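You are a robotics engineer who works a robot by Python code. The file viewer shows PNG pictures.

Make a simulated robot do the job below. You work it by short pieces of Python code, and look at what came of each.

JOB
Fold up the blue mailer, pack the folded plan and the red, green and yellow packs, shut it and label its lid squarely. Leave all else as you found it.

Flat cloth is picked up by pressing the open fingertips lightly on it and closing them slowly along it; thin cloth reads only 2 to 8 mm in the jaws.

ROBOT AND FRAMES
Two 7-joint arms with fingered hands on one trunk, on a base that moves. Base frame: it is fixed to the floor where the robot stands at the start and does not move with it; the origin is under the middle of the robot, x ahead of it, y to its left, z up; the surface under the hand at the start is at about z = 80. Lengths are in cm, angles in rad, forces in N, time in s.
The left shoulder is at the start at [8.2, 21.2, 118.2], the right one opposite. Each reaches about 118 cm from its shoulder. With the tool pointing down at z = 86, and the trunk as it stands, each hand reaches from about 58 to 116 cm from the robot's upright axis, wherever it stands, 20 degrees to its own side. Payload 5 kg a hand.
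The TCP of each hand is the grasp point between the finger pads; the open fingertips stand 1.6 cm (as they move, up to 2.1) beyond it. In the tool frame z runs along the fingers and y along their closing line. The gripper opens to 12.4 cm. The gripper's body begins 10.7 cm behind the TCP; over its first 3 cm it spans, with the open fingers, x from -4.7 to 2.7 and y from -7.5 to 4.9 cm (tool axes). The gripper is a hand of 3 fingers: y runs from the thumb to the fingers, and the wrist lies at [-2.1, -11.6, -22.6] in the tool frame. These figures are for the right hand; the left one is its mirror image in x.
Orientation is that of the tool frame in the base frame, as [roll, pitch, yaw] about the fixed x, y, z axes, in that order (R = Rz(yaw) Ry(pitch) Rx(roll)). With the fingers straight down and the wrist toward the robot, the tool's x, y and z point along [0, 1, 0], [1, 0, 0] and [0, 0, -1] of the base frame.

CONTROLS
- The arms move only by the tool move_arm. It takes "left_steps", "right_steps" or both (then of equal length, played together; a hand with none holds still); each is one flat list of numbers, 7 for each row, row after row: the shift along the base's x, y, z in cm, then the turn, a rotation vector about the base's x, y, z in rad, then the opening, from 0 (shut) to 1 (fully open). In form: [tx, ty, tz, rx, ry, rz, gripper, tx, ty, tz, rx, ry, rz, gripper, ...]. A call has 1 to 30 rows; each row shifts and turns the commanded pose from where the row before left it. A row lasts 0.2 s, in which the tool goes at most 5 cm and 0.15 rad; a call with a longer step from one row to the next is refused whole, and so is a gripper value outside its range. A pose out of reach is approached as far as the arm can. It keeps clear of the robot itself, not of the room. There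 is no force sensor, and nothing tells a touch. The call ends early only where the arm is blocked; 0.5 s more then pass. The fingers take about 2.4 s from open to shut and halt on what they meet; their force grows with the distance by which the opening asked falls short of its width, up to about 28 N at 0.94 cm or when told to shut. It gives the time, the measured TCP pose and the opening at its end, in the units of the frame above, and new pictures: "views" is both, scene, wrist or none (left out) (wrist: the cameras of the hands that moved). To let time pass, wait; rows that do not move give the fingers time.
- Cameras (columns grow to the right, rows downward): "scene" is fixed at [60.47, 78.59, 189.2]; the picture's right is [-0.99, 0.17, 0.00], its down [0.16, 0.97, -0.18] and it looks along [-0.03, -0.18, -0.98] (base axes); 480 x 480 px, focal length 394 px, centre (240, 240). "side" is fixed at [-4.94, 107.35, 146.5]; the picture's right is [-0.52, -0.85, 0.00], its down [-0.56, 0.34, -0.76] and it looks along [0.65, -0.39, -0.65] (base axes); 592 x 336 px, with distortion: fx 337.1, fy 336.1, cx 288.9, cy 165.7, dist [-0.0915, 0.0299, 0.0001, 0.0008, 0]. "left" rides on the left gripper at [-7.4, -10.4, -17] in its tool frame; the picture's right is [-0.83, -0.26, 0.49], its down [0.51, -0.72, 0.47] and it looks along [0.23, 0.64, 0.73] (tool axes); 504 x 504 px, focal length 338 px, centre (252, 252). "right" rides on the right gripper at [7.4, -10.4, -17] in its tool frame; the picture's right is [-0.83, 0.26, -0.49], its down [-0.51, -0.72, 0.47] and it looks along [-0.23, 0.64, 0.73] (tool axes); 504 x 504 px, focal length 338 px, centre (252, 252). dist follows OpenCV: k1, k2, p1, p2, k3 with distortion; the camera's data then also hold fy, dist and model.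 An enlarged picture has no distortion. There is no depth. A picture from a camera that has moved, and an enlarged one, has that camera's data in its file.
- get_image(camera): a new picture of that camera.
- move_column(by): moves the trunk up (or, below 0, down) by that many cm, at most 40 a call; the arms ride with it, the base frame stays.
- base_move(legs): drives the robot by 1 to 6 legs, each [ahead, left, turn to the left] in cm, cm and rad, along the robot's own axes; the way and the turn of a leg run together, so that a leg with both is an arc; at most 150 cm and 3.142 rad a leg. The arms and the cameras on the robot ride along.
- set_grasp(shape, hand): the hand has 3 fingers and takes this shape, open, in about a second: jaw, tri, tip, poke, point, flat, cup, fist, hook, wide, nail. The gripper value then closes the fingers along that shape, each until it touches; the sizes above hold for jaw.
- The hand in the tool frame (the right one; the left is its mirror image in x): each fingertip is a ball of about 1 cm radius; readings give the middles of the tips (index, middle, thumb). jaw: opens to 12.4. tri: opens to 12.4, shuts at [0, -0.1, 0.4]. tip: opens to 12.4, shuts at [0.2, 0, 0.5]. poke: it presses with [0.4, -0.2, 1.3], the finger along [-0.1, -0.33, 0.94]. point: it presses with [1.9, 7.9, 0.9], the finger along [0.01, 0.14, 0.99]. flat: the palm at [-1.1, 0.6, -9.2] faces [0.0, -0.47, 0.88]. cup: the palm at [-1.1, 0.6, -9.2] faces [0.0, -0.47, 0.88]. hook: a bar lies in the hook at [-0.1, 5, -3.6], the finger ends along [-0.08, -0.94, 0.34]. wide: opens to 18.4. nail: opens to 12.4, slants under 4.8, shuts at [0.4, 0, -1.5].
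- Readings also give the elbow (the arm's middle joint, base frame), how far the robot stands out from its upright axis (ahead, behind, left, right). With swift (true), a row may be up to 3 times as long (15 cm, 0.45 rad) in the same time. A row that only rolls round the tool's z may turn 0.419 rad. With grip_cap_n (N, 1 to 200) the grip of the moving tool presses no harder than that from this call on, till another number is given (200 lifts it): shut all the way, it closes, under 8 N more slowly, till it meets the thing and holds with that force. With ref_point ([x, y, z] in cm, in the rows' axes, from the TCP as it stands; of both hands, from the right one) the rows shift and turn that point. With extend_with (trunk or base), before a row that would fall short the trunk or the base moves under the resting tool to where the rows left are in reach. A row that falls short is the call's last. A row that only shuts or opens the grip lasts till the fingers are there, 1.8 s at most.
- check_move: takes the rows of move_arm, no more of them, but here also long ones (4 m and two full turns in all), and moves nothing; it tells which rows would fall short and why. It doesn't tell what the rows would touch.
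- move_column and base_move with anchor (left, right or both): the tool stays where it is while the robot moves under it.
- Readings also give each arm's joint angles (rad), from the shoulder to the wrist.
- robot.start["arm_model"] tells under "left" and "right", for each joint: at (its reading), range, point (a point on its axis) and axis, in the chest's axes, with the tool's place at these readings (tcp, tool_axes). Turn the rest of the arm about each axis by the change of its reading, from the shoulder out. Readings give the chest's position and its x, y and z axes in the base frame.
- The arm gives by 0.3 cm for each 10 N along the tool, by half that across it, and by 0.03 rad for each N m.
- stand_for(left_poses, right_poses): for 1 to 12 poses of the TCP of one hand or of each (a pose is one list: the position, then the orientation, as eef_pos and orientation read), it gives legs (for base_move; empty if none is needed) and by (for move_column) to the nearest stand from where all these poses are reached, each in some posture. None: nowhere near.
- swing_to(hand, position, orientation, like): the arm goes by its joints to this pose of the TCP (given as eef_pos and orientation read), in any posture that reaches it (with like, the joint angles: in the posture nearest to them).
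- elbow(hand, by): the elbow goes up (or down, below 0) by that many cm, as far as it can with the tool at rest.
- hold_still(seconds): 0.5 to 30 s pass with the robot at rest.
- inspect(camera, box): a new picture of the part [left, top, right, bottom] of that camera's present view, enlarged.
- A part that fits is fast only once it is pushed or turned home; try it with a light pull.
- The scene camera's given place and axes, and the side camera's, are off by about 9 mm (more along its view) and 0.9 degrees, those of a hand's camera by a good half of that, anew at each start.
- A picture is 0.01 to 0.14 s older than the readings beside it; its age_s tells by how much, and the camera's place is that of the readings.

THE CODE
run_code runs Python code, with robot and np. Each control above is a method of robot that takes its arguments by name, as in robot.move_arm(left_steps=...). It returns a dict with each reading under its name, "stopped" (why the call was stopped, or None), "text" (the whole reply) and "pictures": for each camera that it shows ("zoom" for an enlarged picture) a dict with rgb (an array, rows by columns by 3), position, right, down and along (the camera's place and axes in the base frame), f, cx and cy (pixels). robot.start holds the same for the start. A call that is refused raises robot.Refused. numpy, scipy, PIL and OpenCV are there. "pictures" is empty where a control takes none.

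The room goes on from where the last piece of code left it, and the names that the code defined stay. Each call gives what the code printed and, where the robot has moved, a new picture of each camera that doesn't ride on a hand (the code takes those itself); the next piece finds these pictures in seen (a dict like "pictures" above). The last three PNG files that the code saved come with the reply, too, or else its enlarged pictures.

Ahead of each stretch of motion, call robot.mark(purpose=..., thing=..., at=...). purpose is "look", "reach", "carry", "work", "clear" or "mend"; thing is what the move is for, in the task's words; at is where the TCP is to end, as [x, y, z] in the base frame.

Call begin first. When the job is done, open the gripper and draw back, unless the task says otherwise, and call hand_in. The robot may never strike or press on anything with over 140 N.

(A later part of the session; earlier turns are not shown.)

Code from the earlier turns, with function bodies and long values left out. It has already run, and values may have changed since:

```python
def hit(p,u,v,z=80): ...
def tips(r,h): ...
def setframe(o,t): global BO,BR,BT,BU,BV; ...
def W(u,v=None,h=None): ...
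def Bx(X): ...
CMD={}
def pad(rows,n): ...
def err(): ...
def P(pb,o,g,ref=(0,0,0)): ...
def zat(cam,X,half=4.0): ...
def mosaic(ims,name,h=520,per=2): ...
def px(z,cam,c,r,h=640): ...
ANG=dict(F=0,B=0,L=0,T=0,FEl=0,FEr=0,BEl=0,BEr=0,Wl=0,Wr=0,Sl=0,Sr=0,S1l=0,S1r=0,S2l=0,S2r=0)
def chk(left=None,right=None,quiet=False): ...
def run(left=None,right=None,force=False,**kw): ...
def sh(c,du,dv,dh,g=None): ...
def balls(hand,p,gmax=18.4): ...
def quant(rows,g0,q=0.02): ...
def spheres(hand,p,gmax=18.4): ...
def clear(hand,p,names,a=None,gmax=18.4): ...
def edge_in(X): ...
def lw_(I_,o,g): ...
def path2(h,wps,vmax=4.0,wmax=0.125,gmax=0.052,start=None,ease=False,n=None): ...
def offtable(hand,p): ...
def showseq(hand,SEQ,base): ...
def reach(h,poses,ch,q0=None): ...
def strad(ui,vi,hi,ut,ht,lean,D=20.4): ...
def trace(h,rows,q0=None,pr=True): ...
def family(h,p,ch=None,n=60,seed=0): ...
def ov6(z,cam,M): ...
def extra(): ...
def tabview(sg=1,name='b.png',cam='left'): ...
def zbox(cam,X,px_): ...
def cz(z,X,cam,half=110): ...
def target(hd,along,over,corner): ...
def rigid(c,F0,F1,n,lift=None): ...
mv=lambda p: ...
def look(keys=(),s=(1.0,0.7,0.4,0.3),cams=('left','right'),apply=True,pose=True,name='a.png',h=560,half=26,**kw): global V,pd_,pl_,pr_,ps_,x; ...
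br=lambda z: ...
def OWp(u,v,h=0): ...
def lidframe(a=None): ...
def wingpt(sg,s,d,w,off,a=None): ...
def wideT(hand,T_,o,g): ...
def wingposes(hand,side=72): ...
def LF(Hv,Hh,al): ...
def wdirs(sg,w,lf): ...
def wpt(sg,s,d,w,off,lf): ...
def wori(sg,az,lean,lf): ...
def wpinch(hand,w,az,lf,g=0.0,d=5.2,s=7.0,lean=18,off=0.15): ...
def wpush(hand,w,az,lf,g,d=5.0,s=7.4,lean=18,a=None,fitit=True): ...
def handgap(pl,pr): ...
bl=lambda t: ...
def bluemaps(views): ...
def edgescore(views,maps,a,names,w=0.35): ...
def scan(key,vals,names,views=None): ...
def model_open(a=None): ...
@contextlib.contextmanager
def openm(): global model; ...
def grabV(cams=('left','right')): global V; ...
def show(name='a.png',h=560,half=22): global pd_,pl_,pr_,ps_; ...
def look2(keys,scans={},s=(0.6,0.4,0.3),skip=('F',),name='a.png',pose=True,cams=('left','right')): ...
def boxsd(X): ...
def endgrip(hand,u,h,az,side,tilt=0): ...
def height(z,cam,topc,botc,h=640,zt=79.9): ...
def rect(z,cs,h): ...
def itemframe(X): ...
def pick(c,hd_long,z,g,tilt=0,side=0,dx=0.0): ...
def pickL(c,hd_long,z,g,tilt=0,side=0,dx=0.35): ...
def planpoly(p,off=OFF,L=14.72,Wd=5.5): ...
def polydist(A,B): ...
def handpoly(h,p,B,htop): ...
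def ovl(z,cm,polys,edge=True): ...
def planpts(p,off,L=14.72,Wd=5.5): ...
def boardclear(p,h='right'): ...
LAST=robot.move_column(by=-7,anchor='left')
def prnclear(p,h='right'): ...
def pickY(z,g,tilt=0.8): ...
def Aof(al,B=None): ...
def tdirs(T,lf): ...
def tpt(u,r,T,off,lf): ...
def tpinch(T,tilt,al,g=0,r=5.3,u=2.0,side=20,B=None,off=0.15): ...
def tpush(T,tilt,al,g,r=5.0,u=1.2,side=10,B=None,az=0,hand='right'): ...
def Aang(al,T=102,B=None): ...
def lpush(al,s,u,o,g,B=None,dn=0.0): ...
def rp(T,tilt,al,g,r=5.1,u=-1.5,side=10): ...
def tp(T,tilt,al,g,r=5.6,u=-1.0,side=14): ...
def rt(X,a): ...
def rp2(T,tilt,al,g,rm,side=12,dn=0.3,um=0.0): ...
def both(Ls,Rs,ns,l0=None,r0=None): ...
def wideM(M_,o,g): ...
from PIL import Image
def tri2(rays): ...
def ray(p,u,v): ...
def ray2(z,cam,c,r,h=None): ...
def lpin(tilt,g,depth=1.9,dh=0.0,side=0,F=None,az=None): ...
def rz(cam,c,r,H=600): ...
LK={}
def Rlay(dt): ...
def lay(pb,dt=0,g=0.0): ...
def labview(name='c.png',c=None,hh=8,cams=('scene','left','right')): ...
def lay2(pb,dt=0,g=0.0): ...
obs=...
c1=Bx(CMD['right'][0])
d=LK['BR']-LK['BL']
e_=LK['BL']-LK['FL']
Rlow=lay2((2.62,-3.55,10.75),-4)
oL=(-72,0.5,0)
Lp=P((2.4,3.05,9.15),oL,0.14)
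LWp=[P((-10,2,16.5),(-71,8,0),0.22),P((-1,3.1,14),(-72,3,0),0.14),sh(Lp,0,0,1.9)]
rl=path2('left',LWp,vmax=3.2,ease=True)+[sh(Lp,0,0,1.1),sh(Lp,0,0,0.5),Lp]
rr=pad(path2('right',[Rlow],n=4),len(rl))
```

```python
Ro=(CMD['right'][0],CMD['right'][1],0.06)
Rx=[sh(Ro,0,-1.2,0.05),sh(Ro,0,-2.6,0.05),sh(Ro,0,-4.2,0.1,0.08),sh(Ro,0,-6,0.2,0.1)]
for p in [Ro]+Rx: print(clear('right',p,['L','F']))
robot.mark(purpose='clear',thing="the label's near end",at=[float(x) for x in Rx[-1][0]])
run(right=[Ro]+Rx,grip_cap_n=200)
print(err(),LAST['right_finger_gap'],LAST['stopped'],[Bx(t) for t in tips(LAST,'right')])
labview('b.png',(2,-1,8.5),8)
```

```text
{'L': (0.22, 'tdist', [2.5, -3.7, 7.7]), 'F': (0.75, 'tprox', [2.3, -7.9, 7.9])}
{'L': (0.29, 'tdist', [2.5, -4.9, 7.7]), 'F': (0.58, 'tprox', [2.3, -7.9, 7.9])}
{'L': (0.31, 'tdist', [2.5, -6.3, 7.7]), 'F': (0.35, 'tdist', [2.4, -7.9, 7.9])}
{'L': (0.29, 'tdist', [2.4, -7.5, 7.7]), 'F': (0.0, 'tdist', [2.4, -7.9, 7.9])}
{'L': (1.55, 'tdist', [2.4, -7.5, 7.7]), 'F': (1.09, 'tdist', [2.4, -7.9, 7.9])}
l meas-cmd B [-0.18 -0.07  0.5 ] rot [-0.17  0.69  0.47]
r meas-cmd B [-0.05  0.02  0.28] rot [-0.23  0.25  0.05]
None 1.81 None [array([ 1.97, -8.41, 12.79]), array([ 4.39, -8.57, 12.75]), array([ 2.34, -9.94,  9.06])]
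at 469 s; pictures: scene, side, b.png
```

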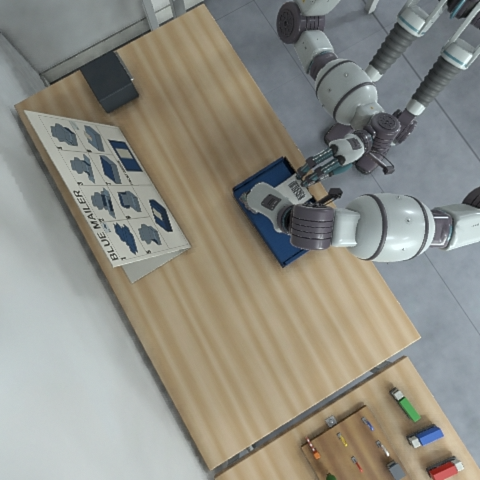

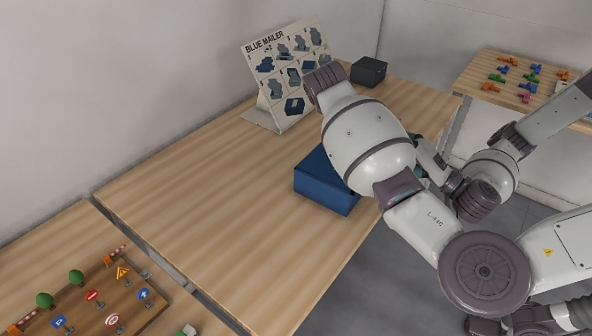

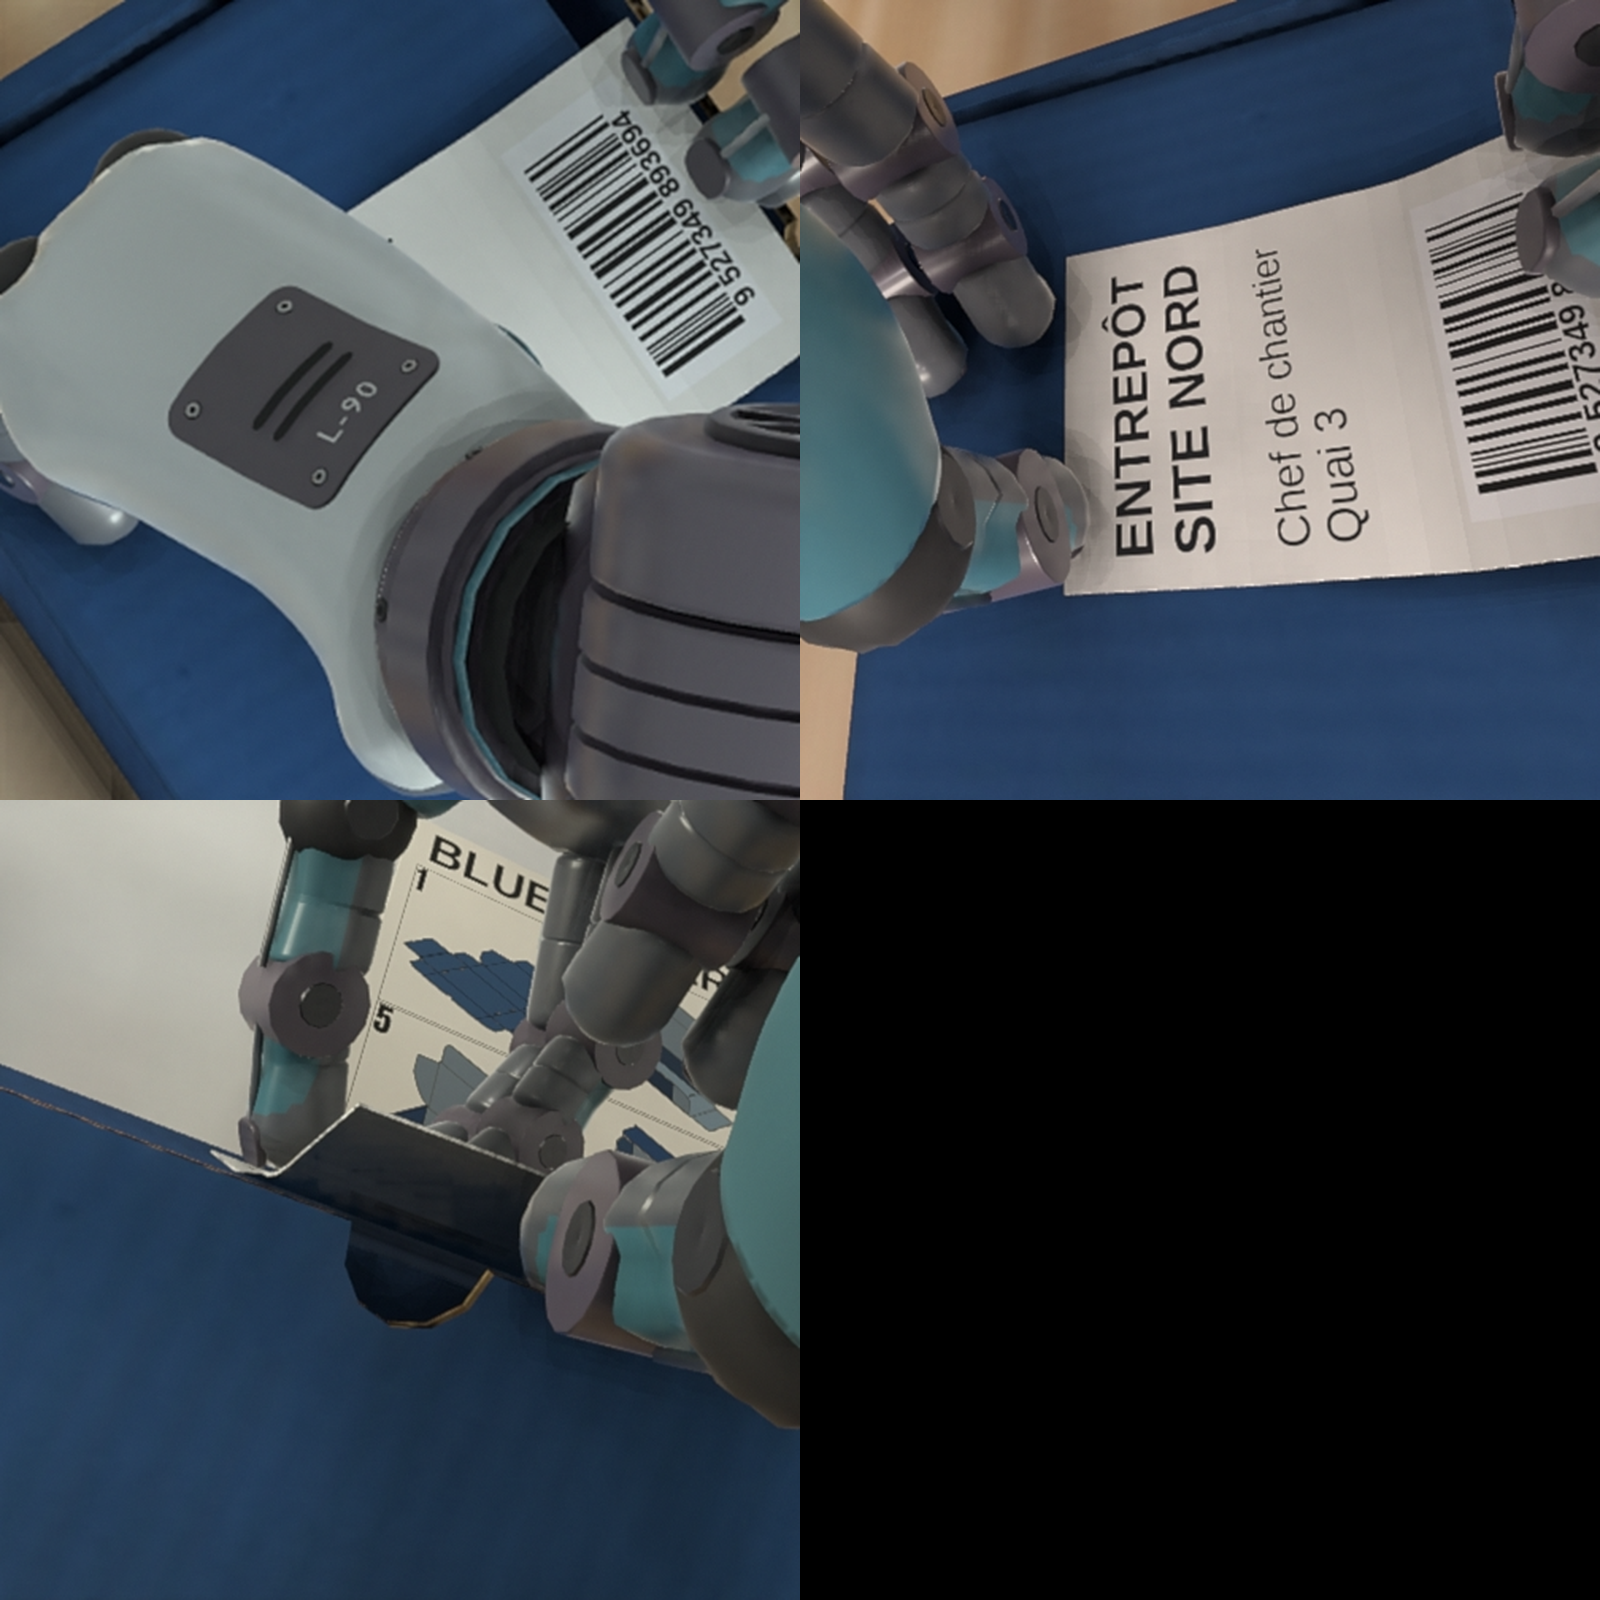

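```python
zb=zat('scene',W(np.array([0,-1,8.])),16); ZBT=zb
Image.fromarray(br(zb)).resize((1100,1100),Image.BICUBIC).save('c.png')
ims=[robot.get_image(camera=c)['pictures'][c]['rgb'] for c in ['left','right']]
z=zat('side',W(np.array([-6,-2,6.])),12)
mosaic(ims+[z['rgb']],'b.png',750,2)
print(LAST['text'][:900])
```

```text
time_s: 468.9
left_eef_pos: [51.92, 57.26, 89.55]
left_orientation: [-3.138, -0.001, 0.744]
left_finger_gap: 2.49
left_shape: wide
left_fingertips: [[-0.96, 2.35, 0.39], [1.6, 2.31, 0.49], [-0.04, -2.29, 0.46]]
left_joint angles: [1.473, 0.456, -0.955, 1.503, 1.426, -1.328, -0.675]
left_elbow: [2.63, 70.55, 102.33]
right_eef_pos: [40.65, 51.82, 91.13]
right_orientation: [1.928, -0.089, 1.926]
right_finger_gap: 1.81
right_shape: wide
right_fingertips: [[0.81, 1.78, 0.49], [-1.61, 1.94, 0.43], [0.01, -2.19, 0.37]]
right_joint angles: [0.791, 0.318, -1.138, 1.981, -1.414, -1.501, 1.436]
right_elbow: [30.52, -0.41, 81.01]
right joints allow a turn about the tool's z of: [2.269, -5.236]
trunk travel left (down, up): [-43.7, 12.7]
robot x, y, heading: [-8.54, 11.13, 0.667]
stands out: [83.2, 26.0, 49.2, 41.1]
chest position: [-4.47, 14.41, 125.23]
chest axes: [[0.7013, 0.5523, -0.4507], [-0.61
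at 469 s; pictures: c.png, b.png
```

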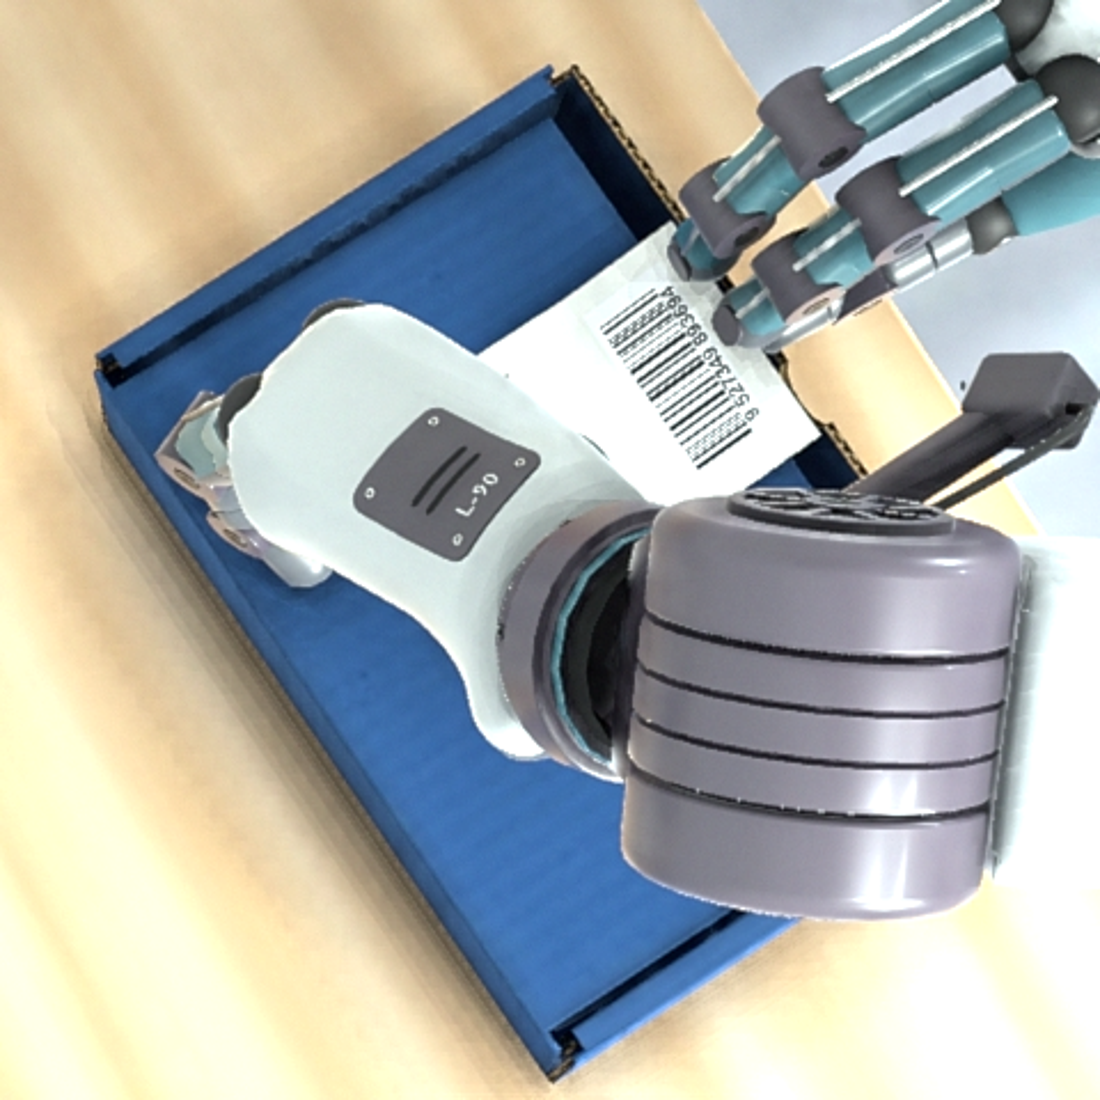

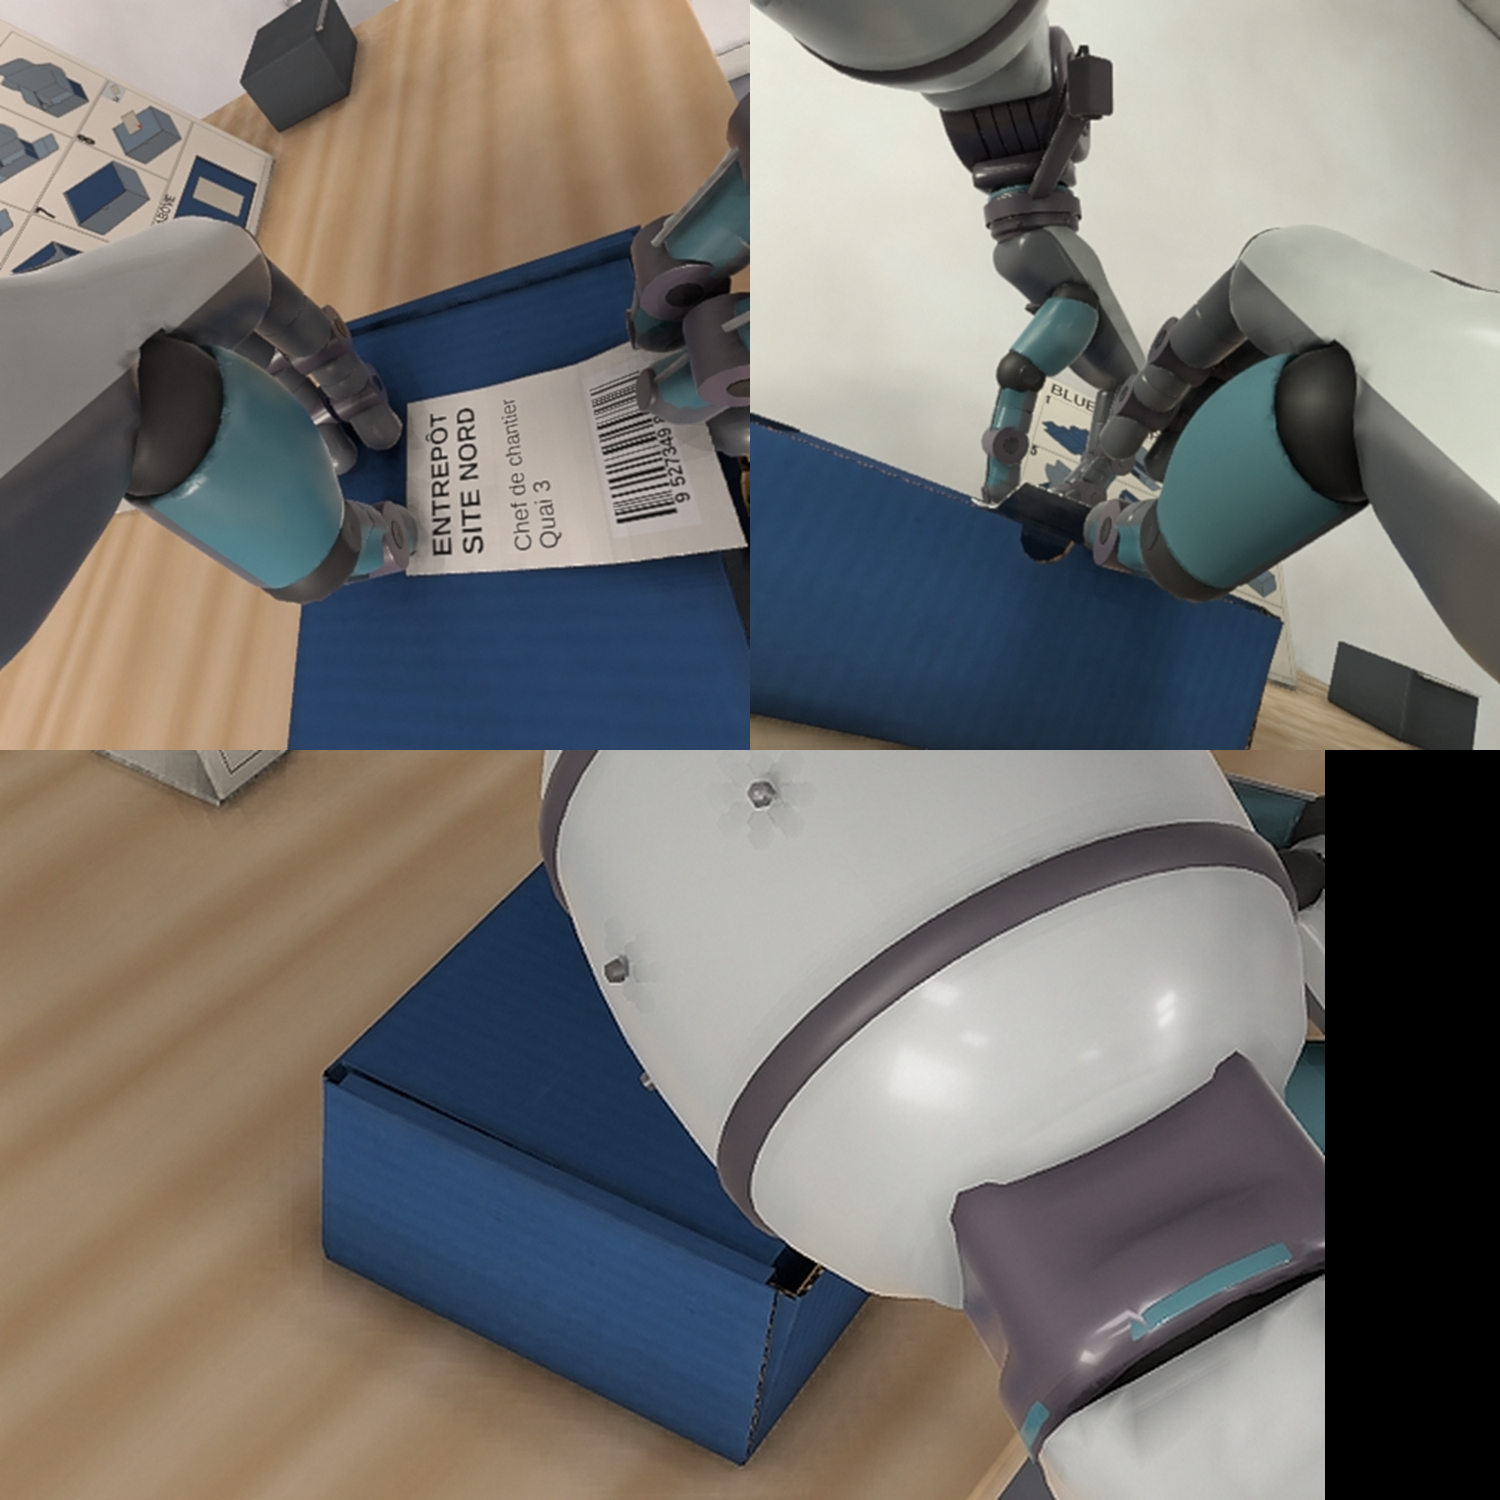

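```python
OLD=(BO.copy(),BT)
ims=[]
for cam,X,h in [('right',(1.5,-8.8,9.5),3.5),('left',(2.3,-8.0,9.8),4),('left',(1.5,2.3,8.2),4.5),('scene',(2.3,-8.5,10),5)]:
    z=zat(cam,W(np.array(X)),h); ims.append(z['rgb'] if cam!='right' else br(z)); globals()['ZQ%d'%len(ims)]=z
mosaic(ims,'b.png',750,2)
for c_,r_ in [(97,355),(550,65),(575,65),(555,1080),(107,393),(552,117),(95,372)]: print(Bx(hit(*px(zb,'scene',c_,r_,1100),79.9+8.0)))
```

```text
[12.46  6.69  8.  ]
[12.27 -9.36  8.  ]
[11.85 -9.97  8.  ]
[-12.49   7.8    8.  ]
[11.34  7.09  8.  ]
[10.91 -8.48  8.  ]
[12.06  7.02  8.  ]
at 469 s; pictures: b.png
```

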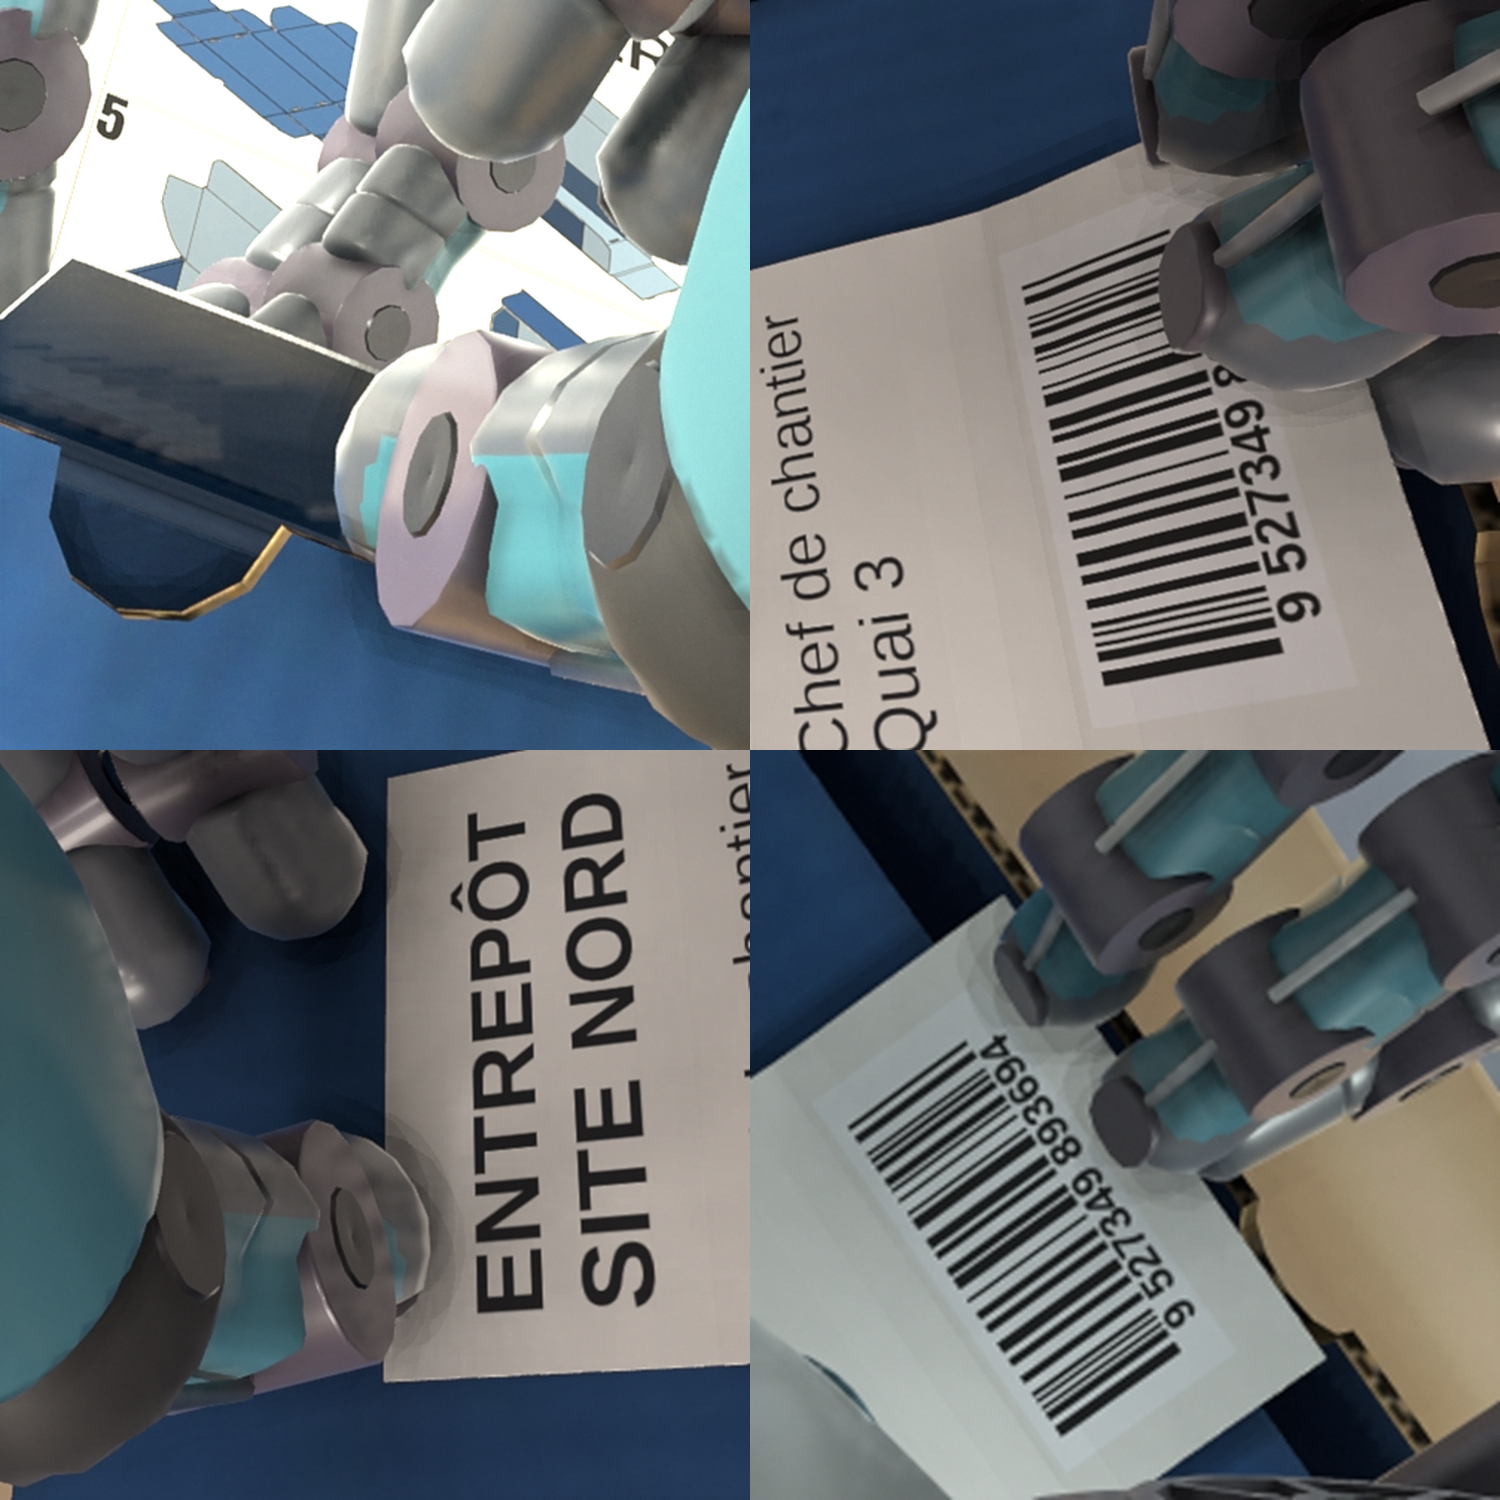

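```python
for g in (0.0,0.14,0.35,0.55,0.7,0.85):
    p=P((0,0,0),(0,0,0),g); C,Rr,Nn=spheres('right',p); out=[]
    for k in ('idist','tdist'):
        c=C[Nn==k]; d=c[-1]-c[0]; d=d if d[2]<0 else -d; out.append(round(float(np.degrees(np.arctan2(d[1],-d[2]))),0))
    print(g,out,balls('right',p)[0])
# new box frame from the side walls' top corners
pts=np.array([[12.46,6.69],[12.27,-9.36]]); 
setframe(W(np.array([0.0,-1.05,0])),BT+np.radians(-1.0)); BO[2]=79.9
ANG.update(F=86,B=86,L=95,T=82)
look2(['F','B'],skip=(),cams=('left','right'))
print({k:round(ANG[k],1) for k in ['F','B','L']},BO,np.degrees(BT))
for nm,z,cam,c_,r_,H_,h_ in [('BL',ZQ3,'left',384,631,750,8.1),('BR',ZQ3,'left',388,28,750,8.1)]:
    print(nm,Bx(hit(*px(z,cam,c_,r_,H_),79.9+h_)))
X,e=tri2([ray2(ZQ4,'scene',576*480/750,610*480/750),ray2(ZQ1,'right',72*504/750,260*504/750)]); print('FL',Bx(X),e)
print([Bx(t) for t in tips(LAST,'right')],[Bx(t) for t in tips(LAST,'left')])
```

```text
0.0 [-61.0, 12.0] [-0.85  0.97 -0.42]
0.14 [-59.0, 6.0] [-0.85  2.26 -0.41]
0.35 [-50.0, -4.0] [-0.85  4.19 -0.38]
0.55 [-33.0, -13.0] [-0.85  6.03 -0.36]
0.7 [-18.0, -21.0] [-0.85  7.41 -0.24]
0.85 [-11.0, -38.0] [-0.85  8.79  0.53]
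fit n 382 med 0.099 d [-0.02 -0.03  0.38] {'F': (85.6, 0.3), 'B': (87.0, 0.1)} sd [0.02 0.01 0.07]
{'F': 85.6, 'B': 87.0, 'L': 95} [47.3  57.64 79.9 ] 23.541679771475497
BL [-1.38  3.38  8.1 ]
BR [6.23 3.31 8.1 ]
FL [-1.53 -7.84  9.46] [0.02, 0.02]
[array([ 2.07, -7.3 , 12.79]), array([ 4.49, -7.44, 12.75]), array([ 2.45, -8.83,  9.06])] [array([4.73, 3.94, 9.25]), array([3.85, 6.35, 9.15]), array([0.04, 3.3 , 9.2 ])]
at 469 s; pictures: a.png
```

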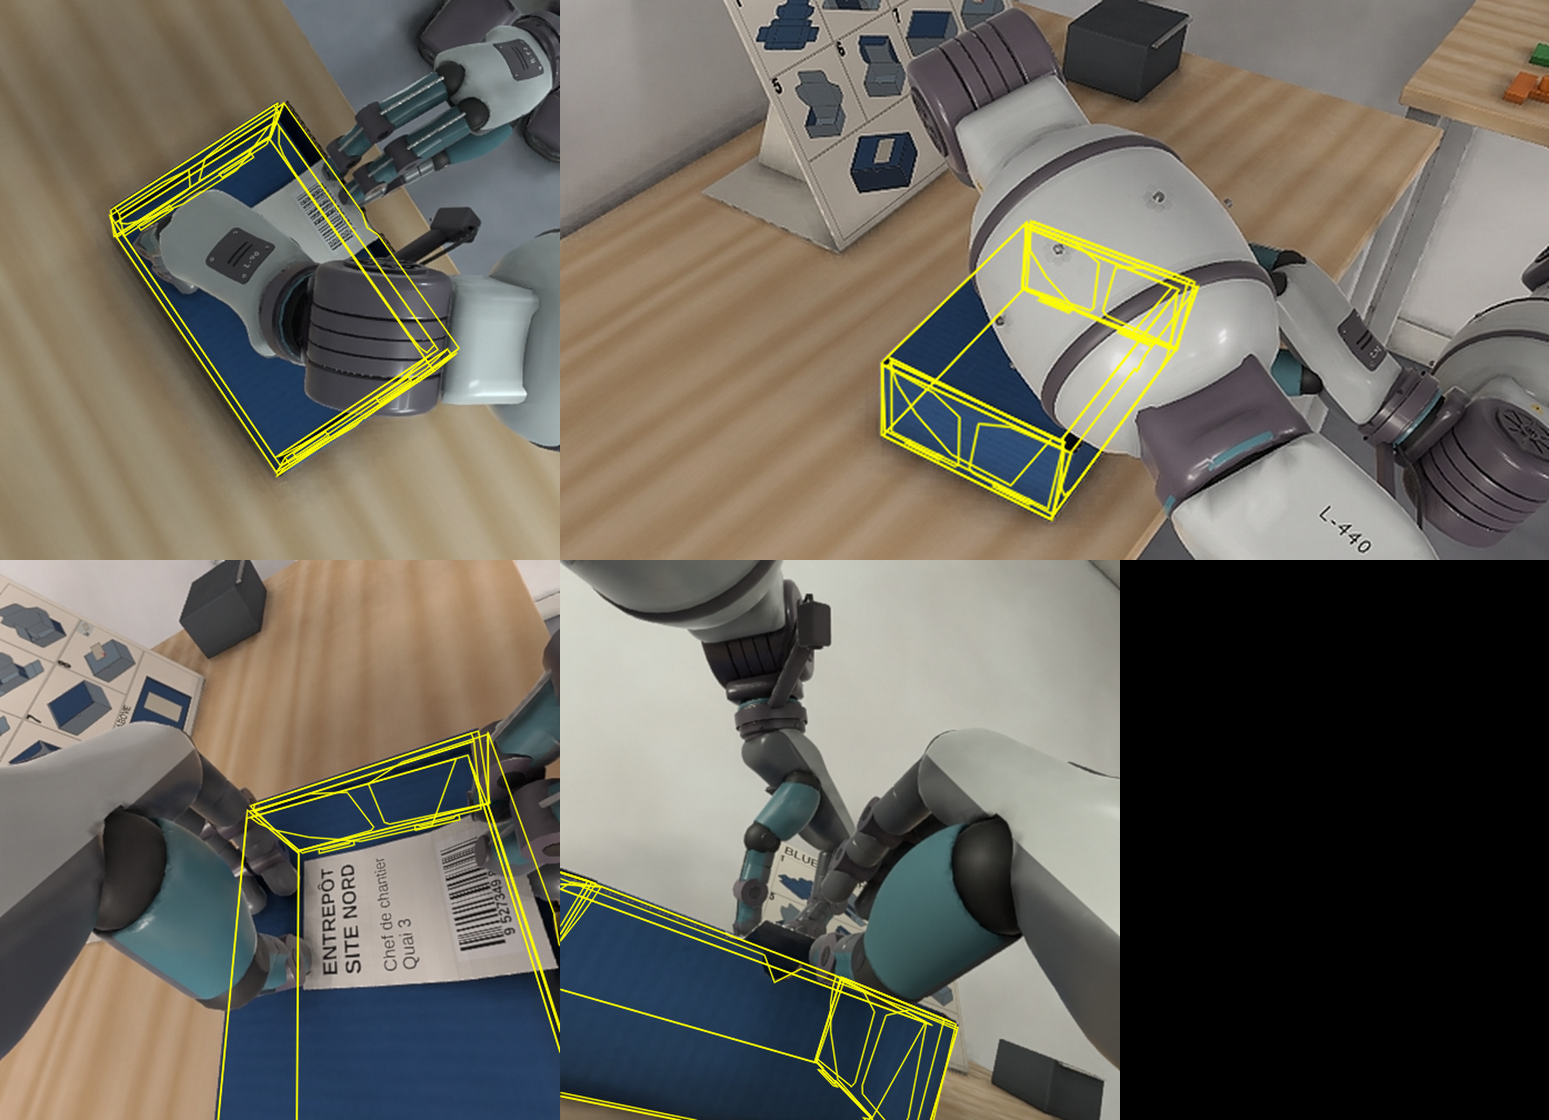

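```python
cL=Bx(CMD['left'][0]); print(cL)
LW_=[sh(CMD['left'],0,0,2.0),P((-2.5,3.0,13.8),(-78,2,0),0.25),P((-10.5,2.6,14),(-84,3,0),0.45)]
rl=path2('left',LW_,vmax=2.8,ease=True)
print([handgap(p,CMD['right'])[0] for p in rl]); ok=chk(left=rl)
if ok:
    robot.mark(purpose='mend',thing='the label, which slid forward: change to a flat hand',at=[float(x) for x in LW_[-1][0]])
    run(left=quant(rl,CMD['left'][2]))
    LAST=robot.set_grasp(shape='flat',hand='left'); CMD['left']=(CMD['left'][0],CMD['left'][1],1.0)
    print(LAST['left_fingertips'],[Bx(t) for t in tips(LAST,'left')],err())
    zb=zat('scene',W(np.array([0,-1,8.])),16)
    mosaic([br(zb),robot.get_image(camera='left')['pictures']['left']['rgb'],robot.get_image(camera='right')['pictures']['right']['rgb']],'b.png',800,2)
```

```text
[2.37 4.16 9.15]
[8.7, 8.9, 8.4, 8.3, 8.4, 8.7, 9.3, 9.7]
CHECK: every row is in reach
l meas-cmd B [-0.15  0.11 -0.09] rot [0.14 0.29 0.65]
r meas-cmd B [-0.15  0.01  0.16] rot [-0.06  0.3  -0.02]
[[-1.65, 11.67, -2.8], [1.57, 12.68, -1.85], [-5.87, 6.53, -5.57]] [array([ 0.98,  2.4 , 17.26]), array([ 1.66,  5.72, 16.37]), array([-3.76, -2.41, 19.77])] None
at 472 s; pictures: scene, side, b.png
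```

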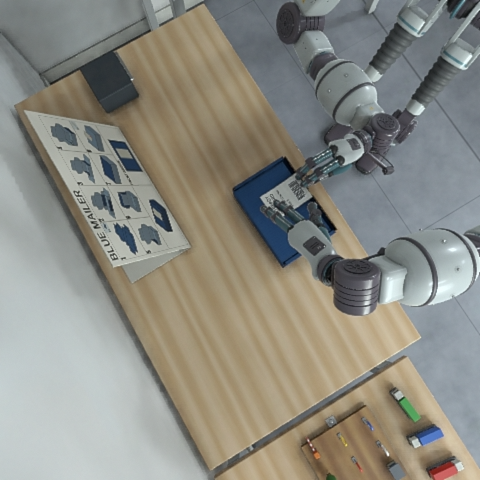

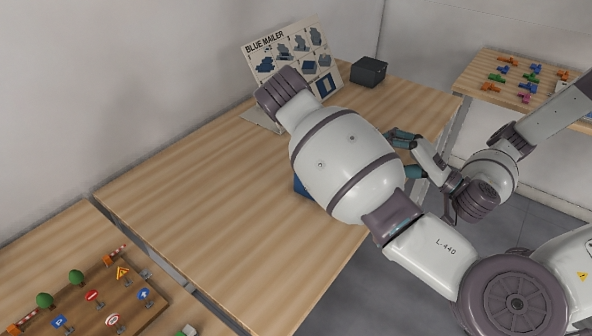

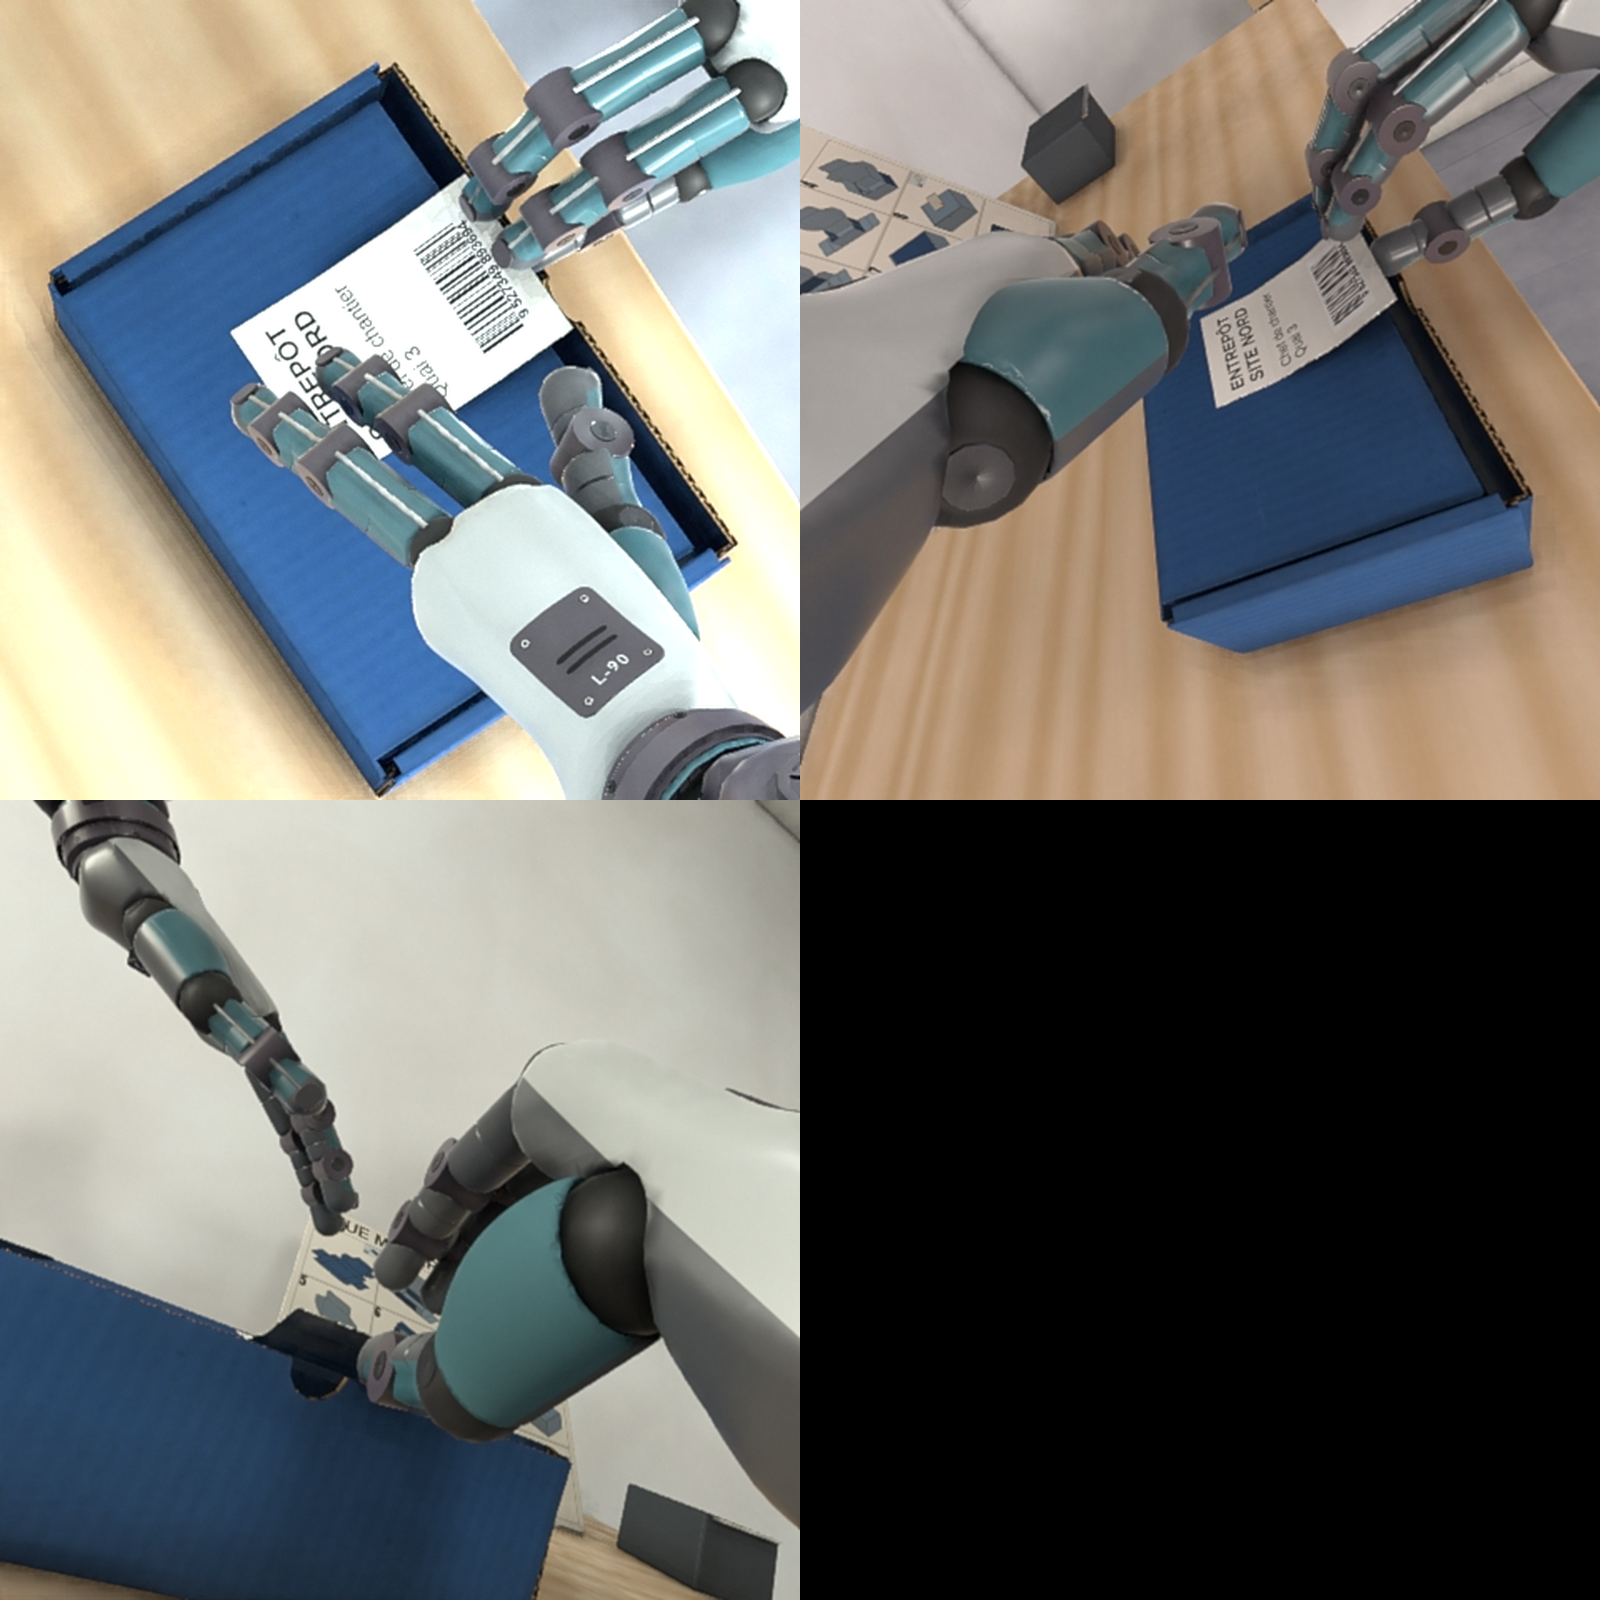

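```python
R0=CMD['right']
rows=[sh(R0,0,0.4,0.05),sh(R0,0,0.85,0.12),sh(R0,0,1.3,0.2)]
robot.mark(purpose='mend',thing='the label: bring it back to its place on the lid',at=[float(x) for x in sh(R0,0,2.8,0.4)[0]])
run(right=rows)
print(err(),[Bx(t) for t in tips(LAST,'right')])
labview('b.png',(2,-2,8.5),8.5)
```

```text
l meas-cmd B [-0.15  0.09 -0.08] rot [0.18 0.41 0.71]
r meas-cmd B [-0.28 -0.08  0.23] rot [-0.41  0.2  -0.05]
None [array([ 1.84, -6.1 , 12.94]), array([ 4.26, -6.24, 12.9 ]), array([ 2.31, -7.61,  9.18])]
at 473 s; pictures: scene, side, b.png
```

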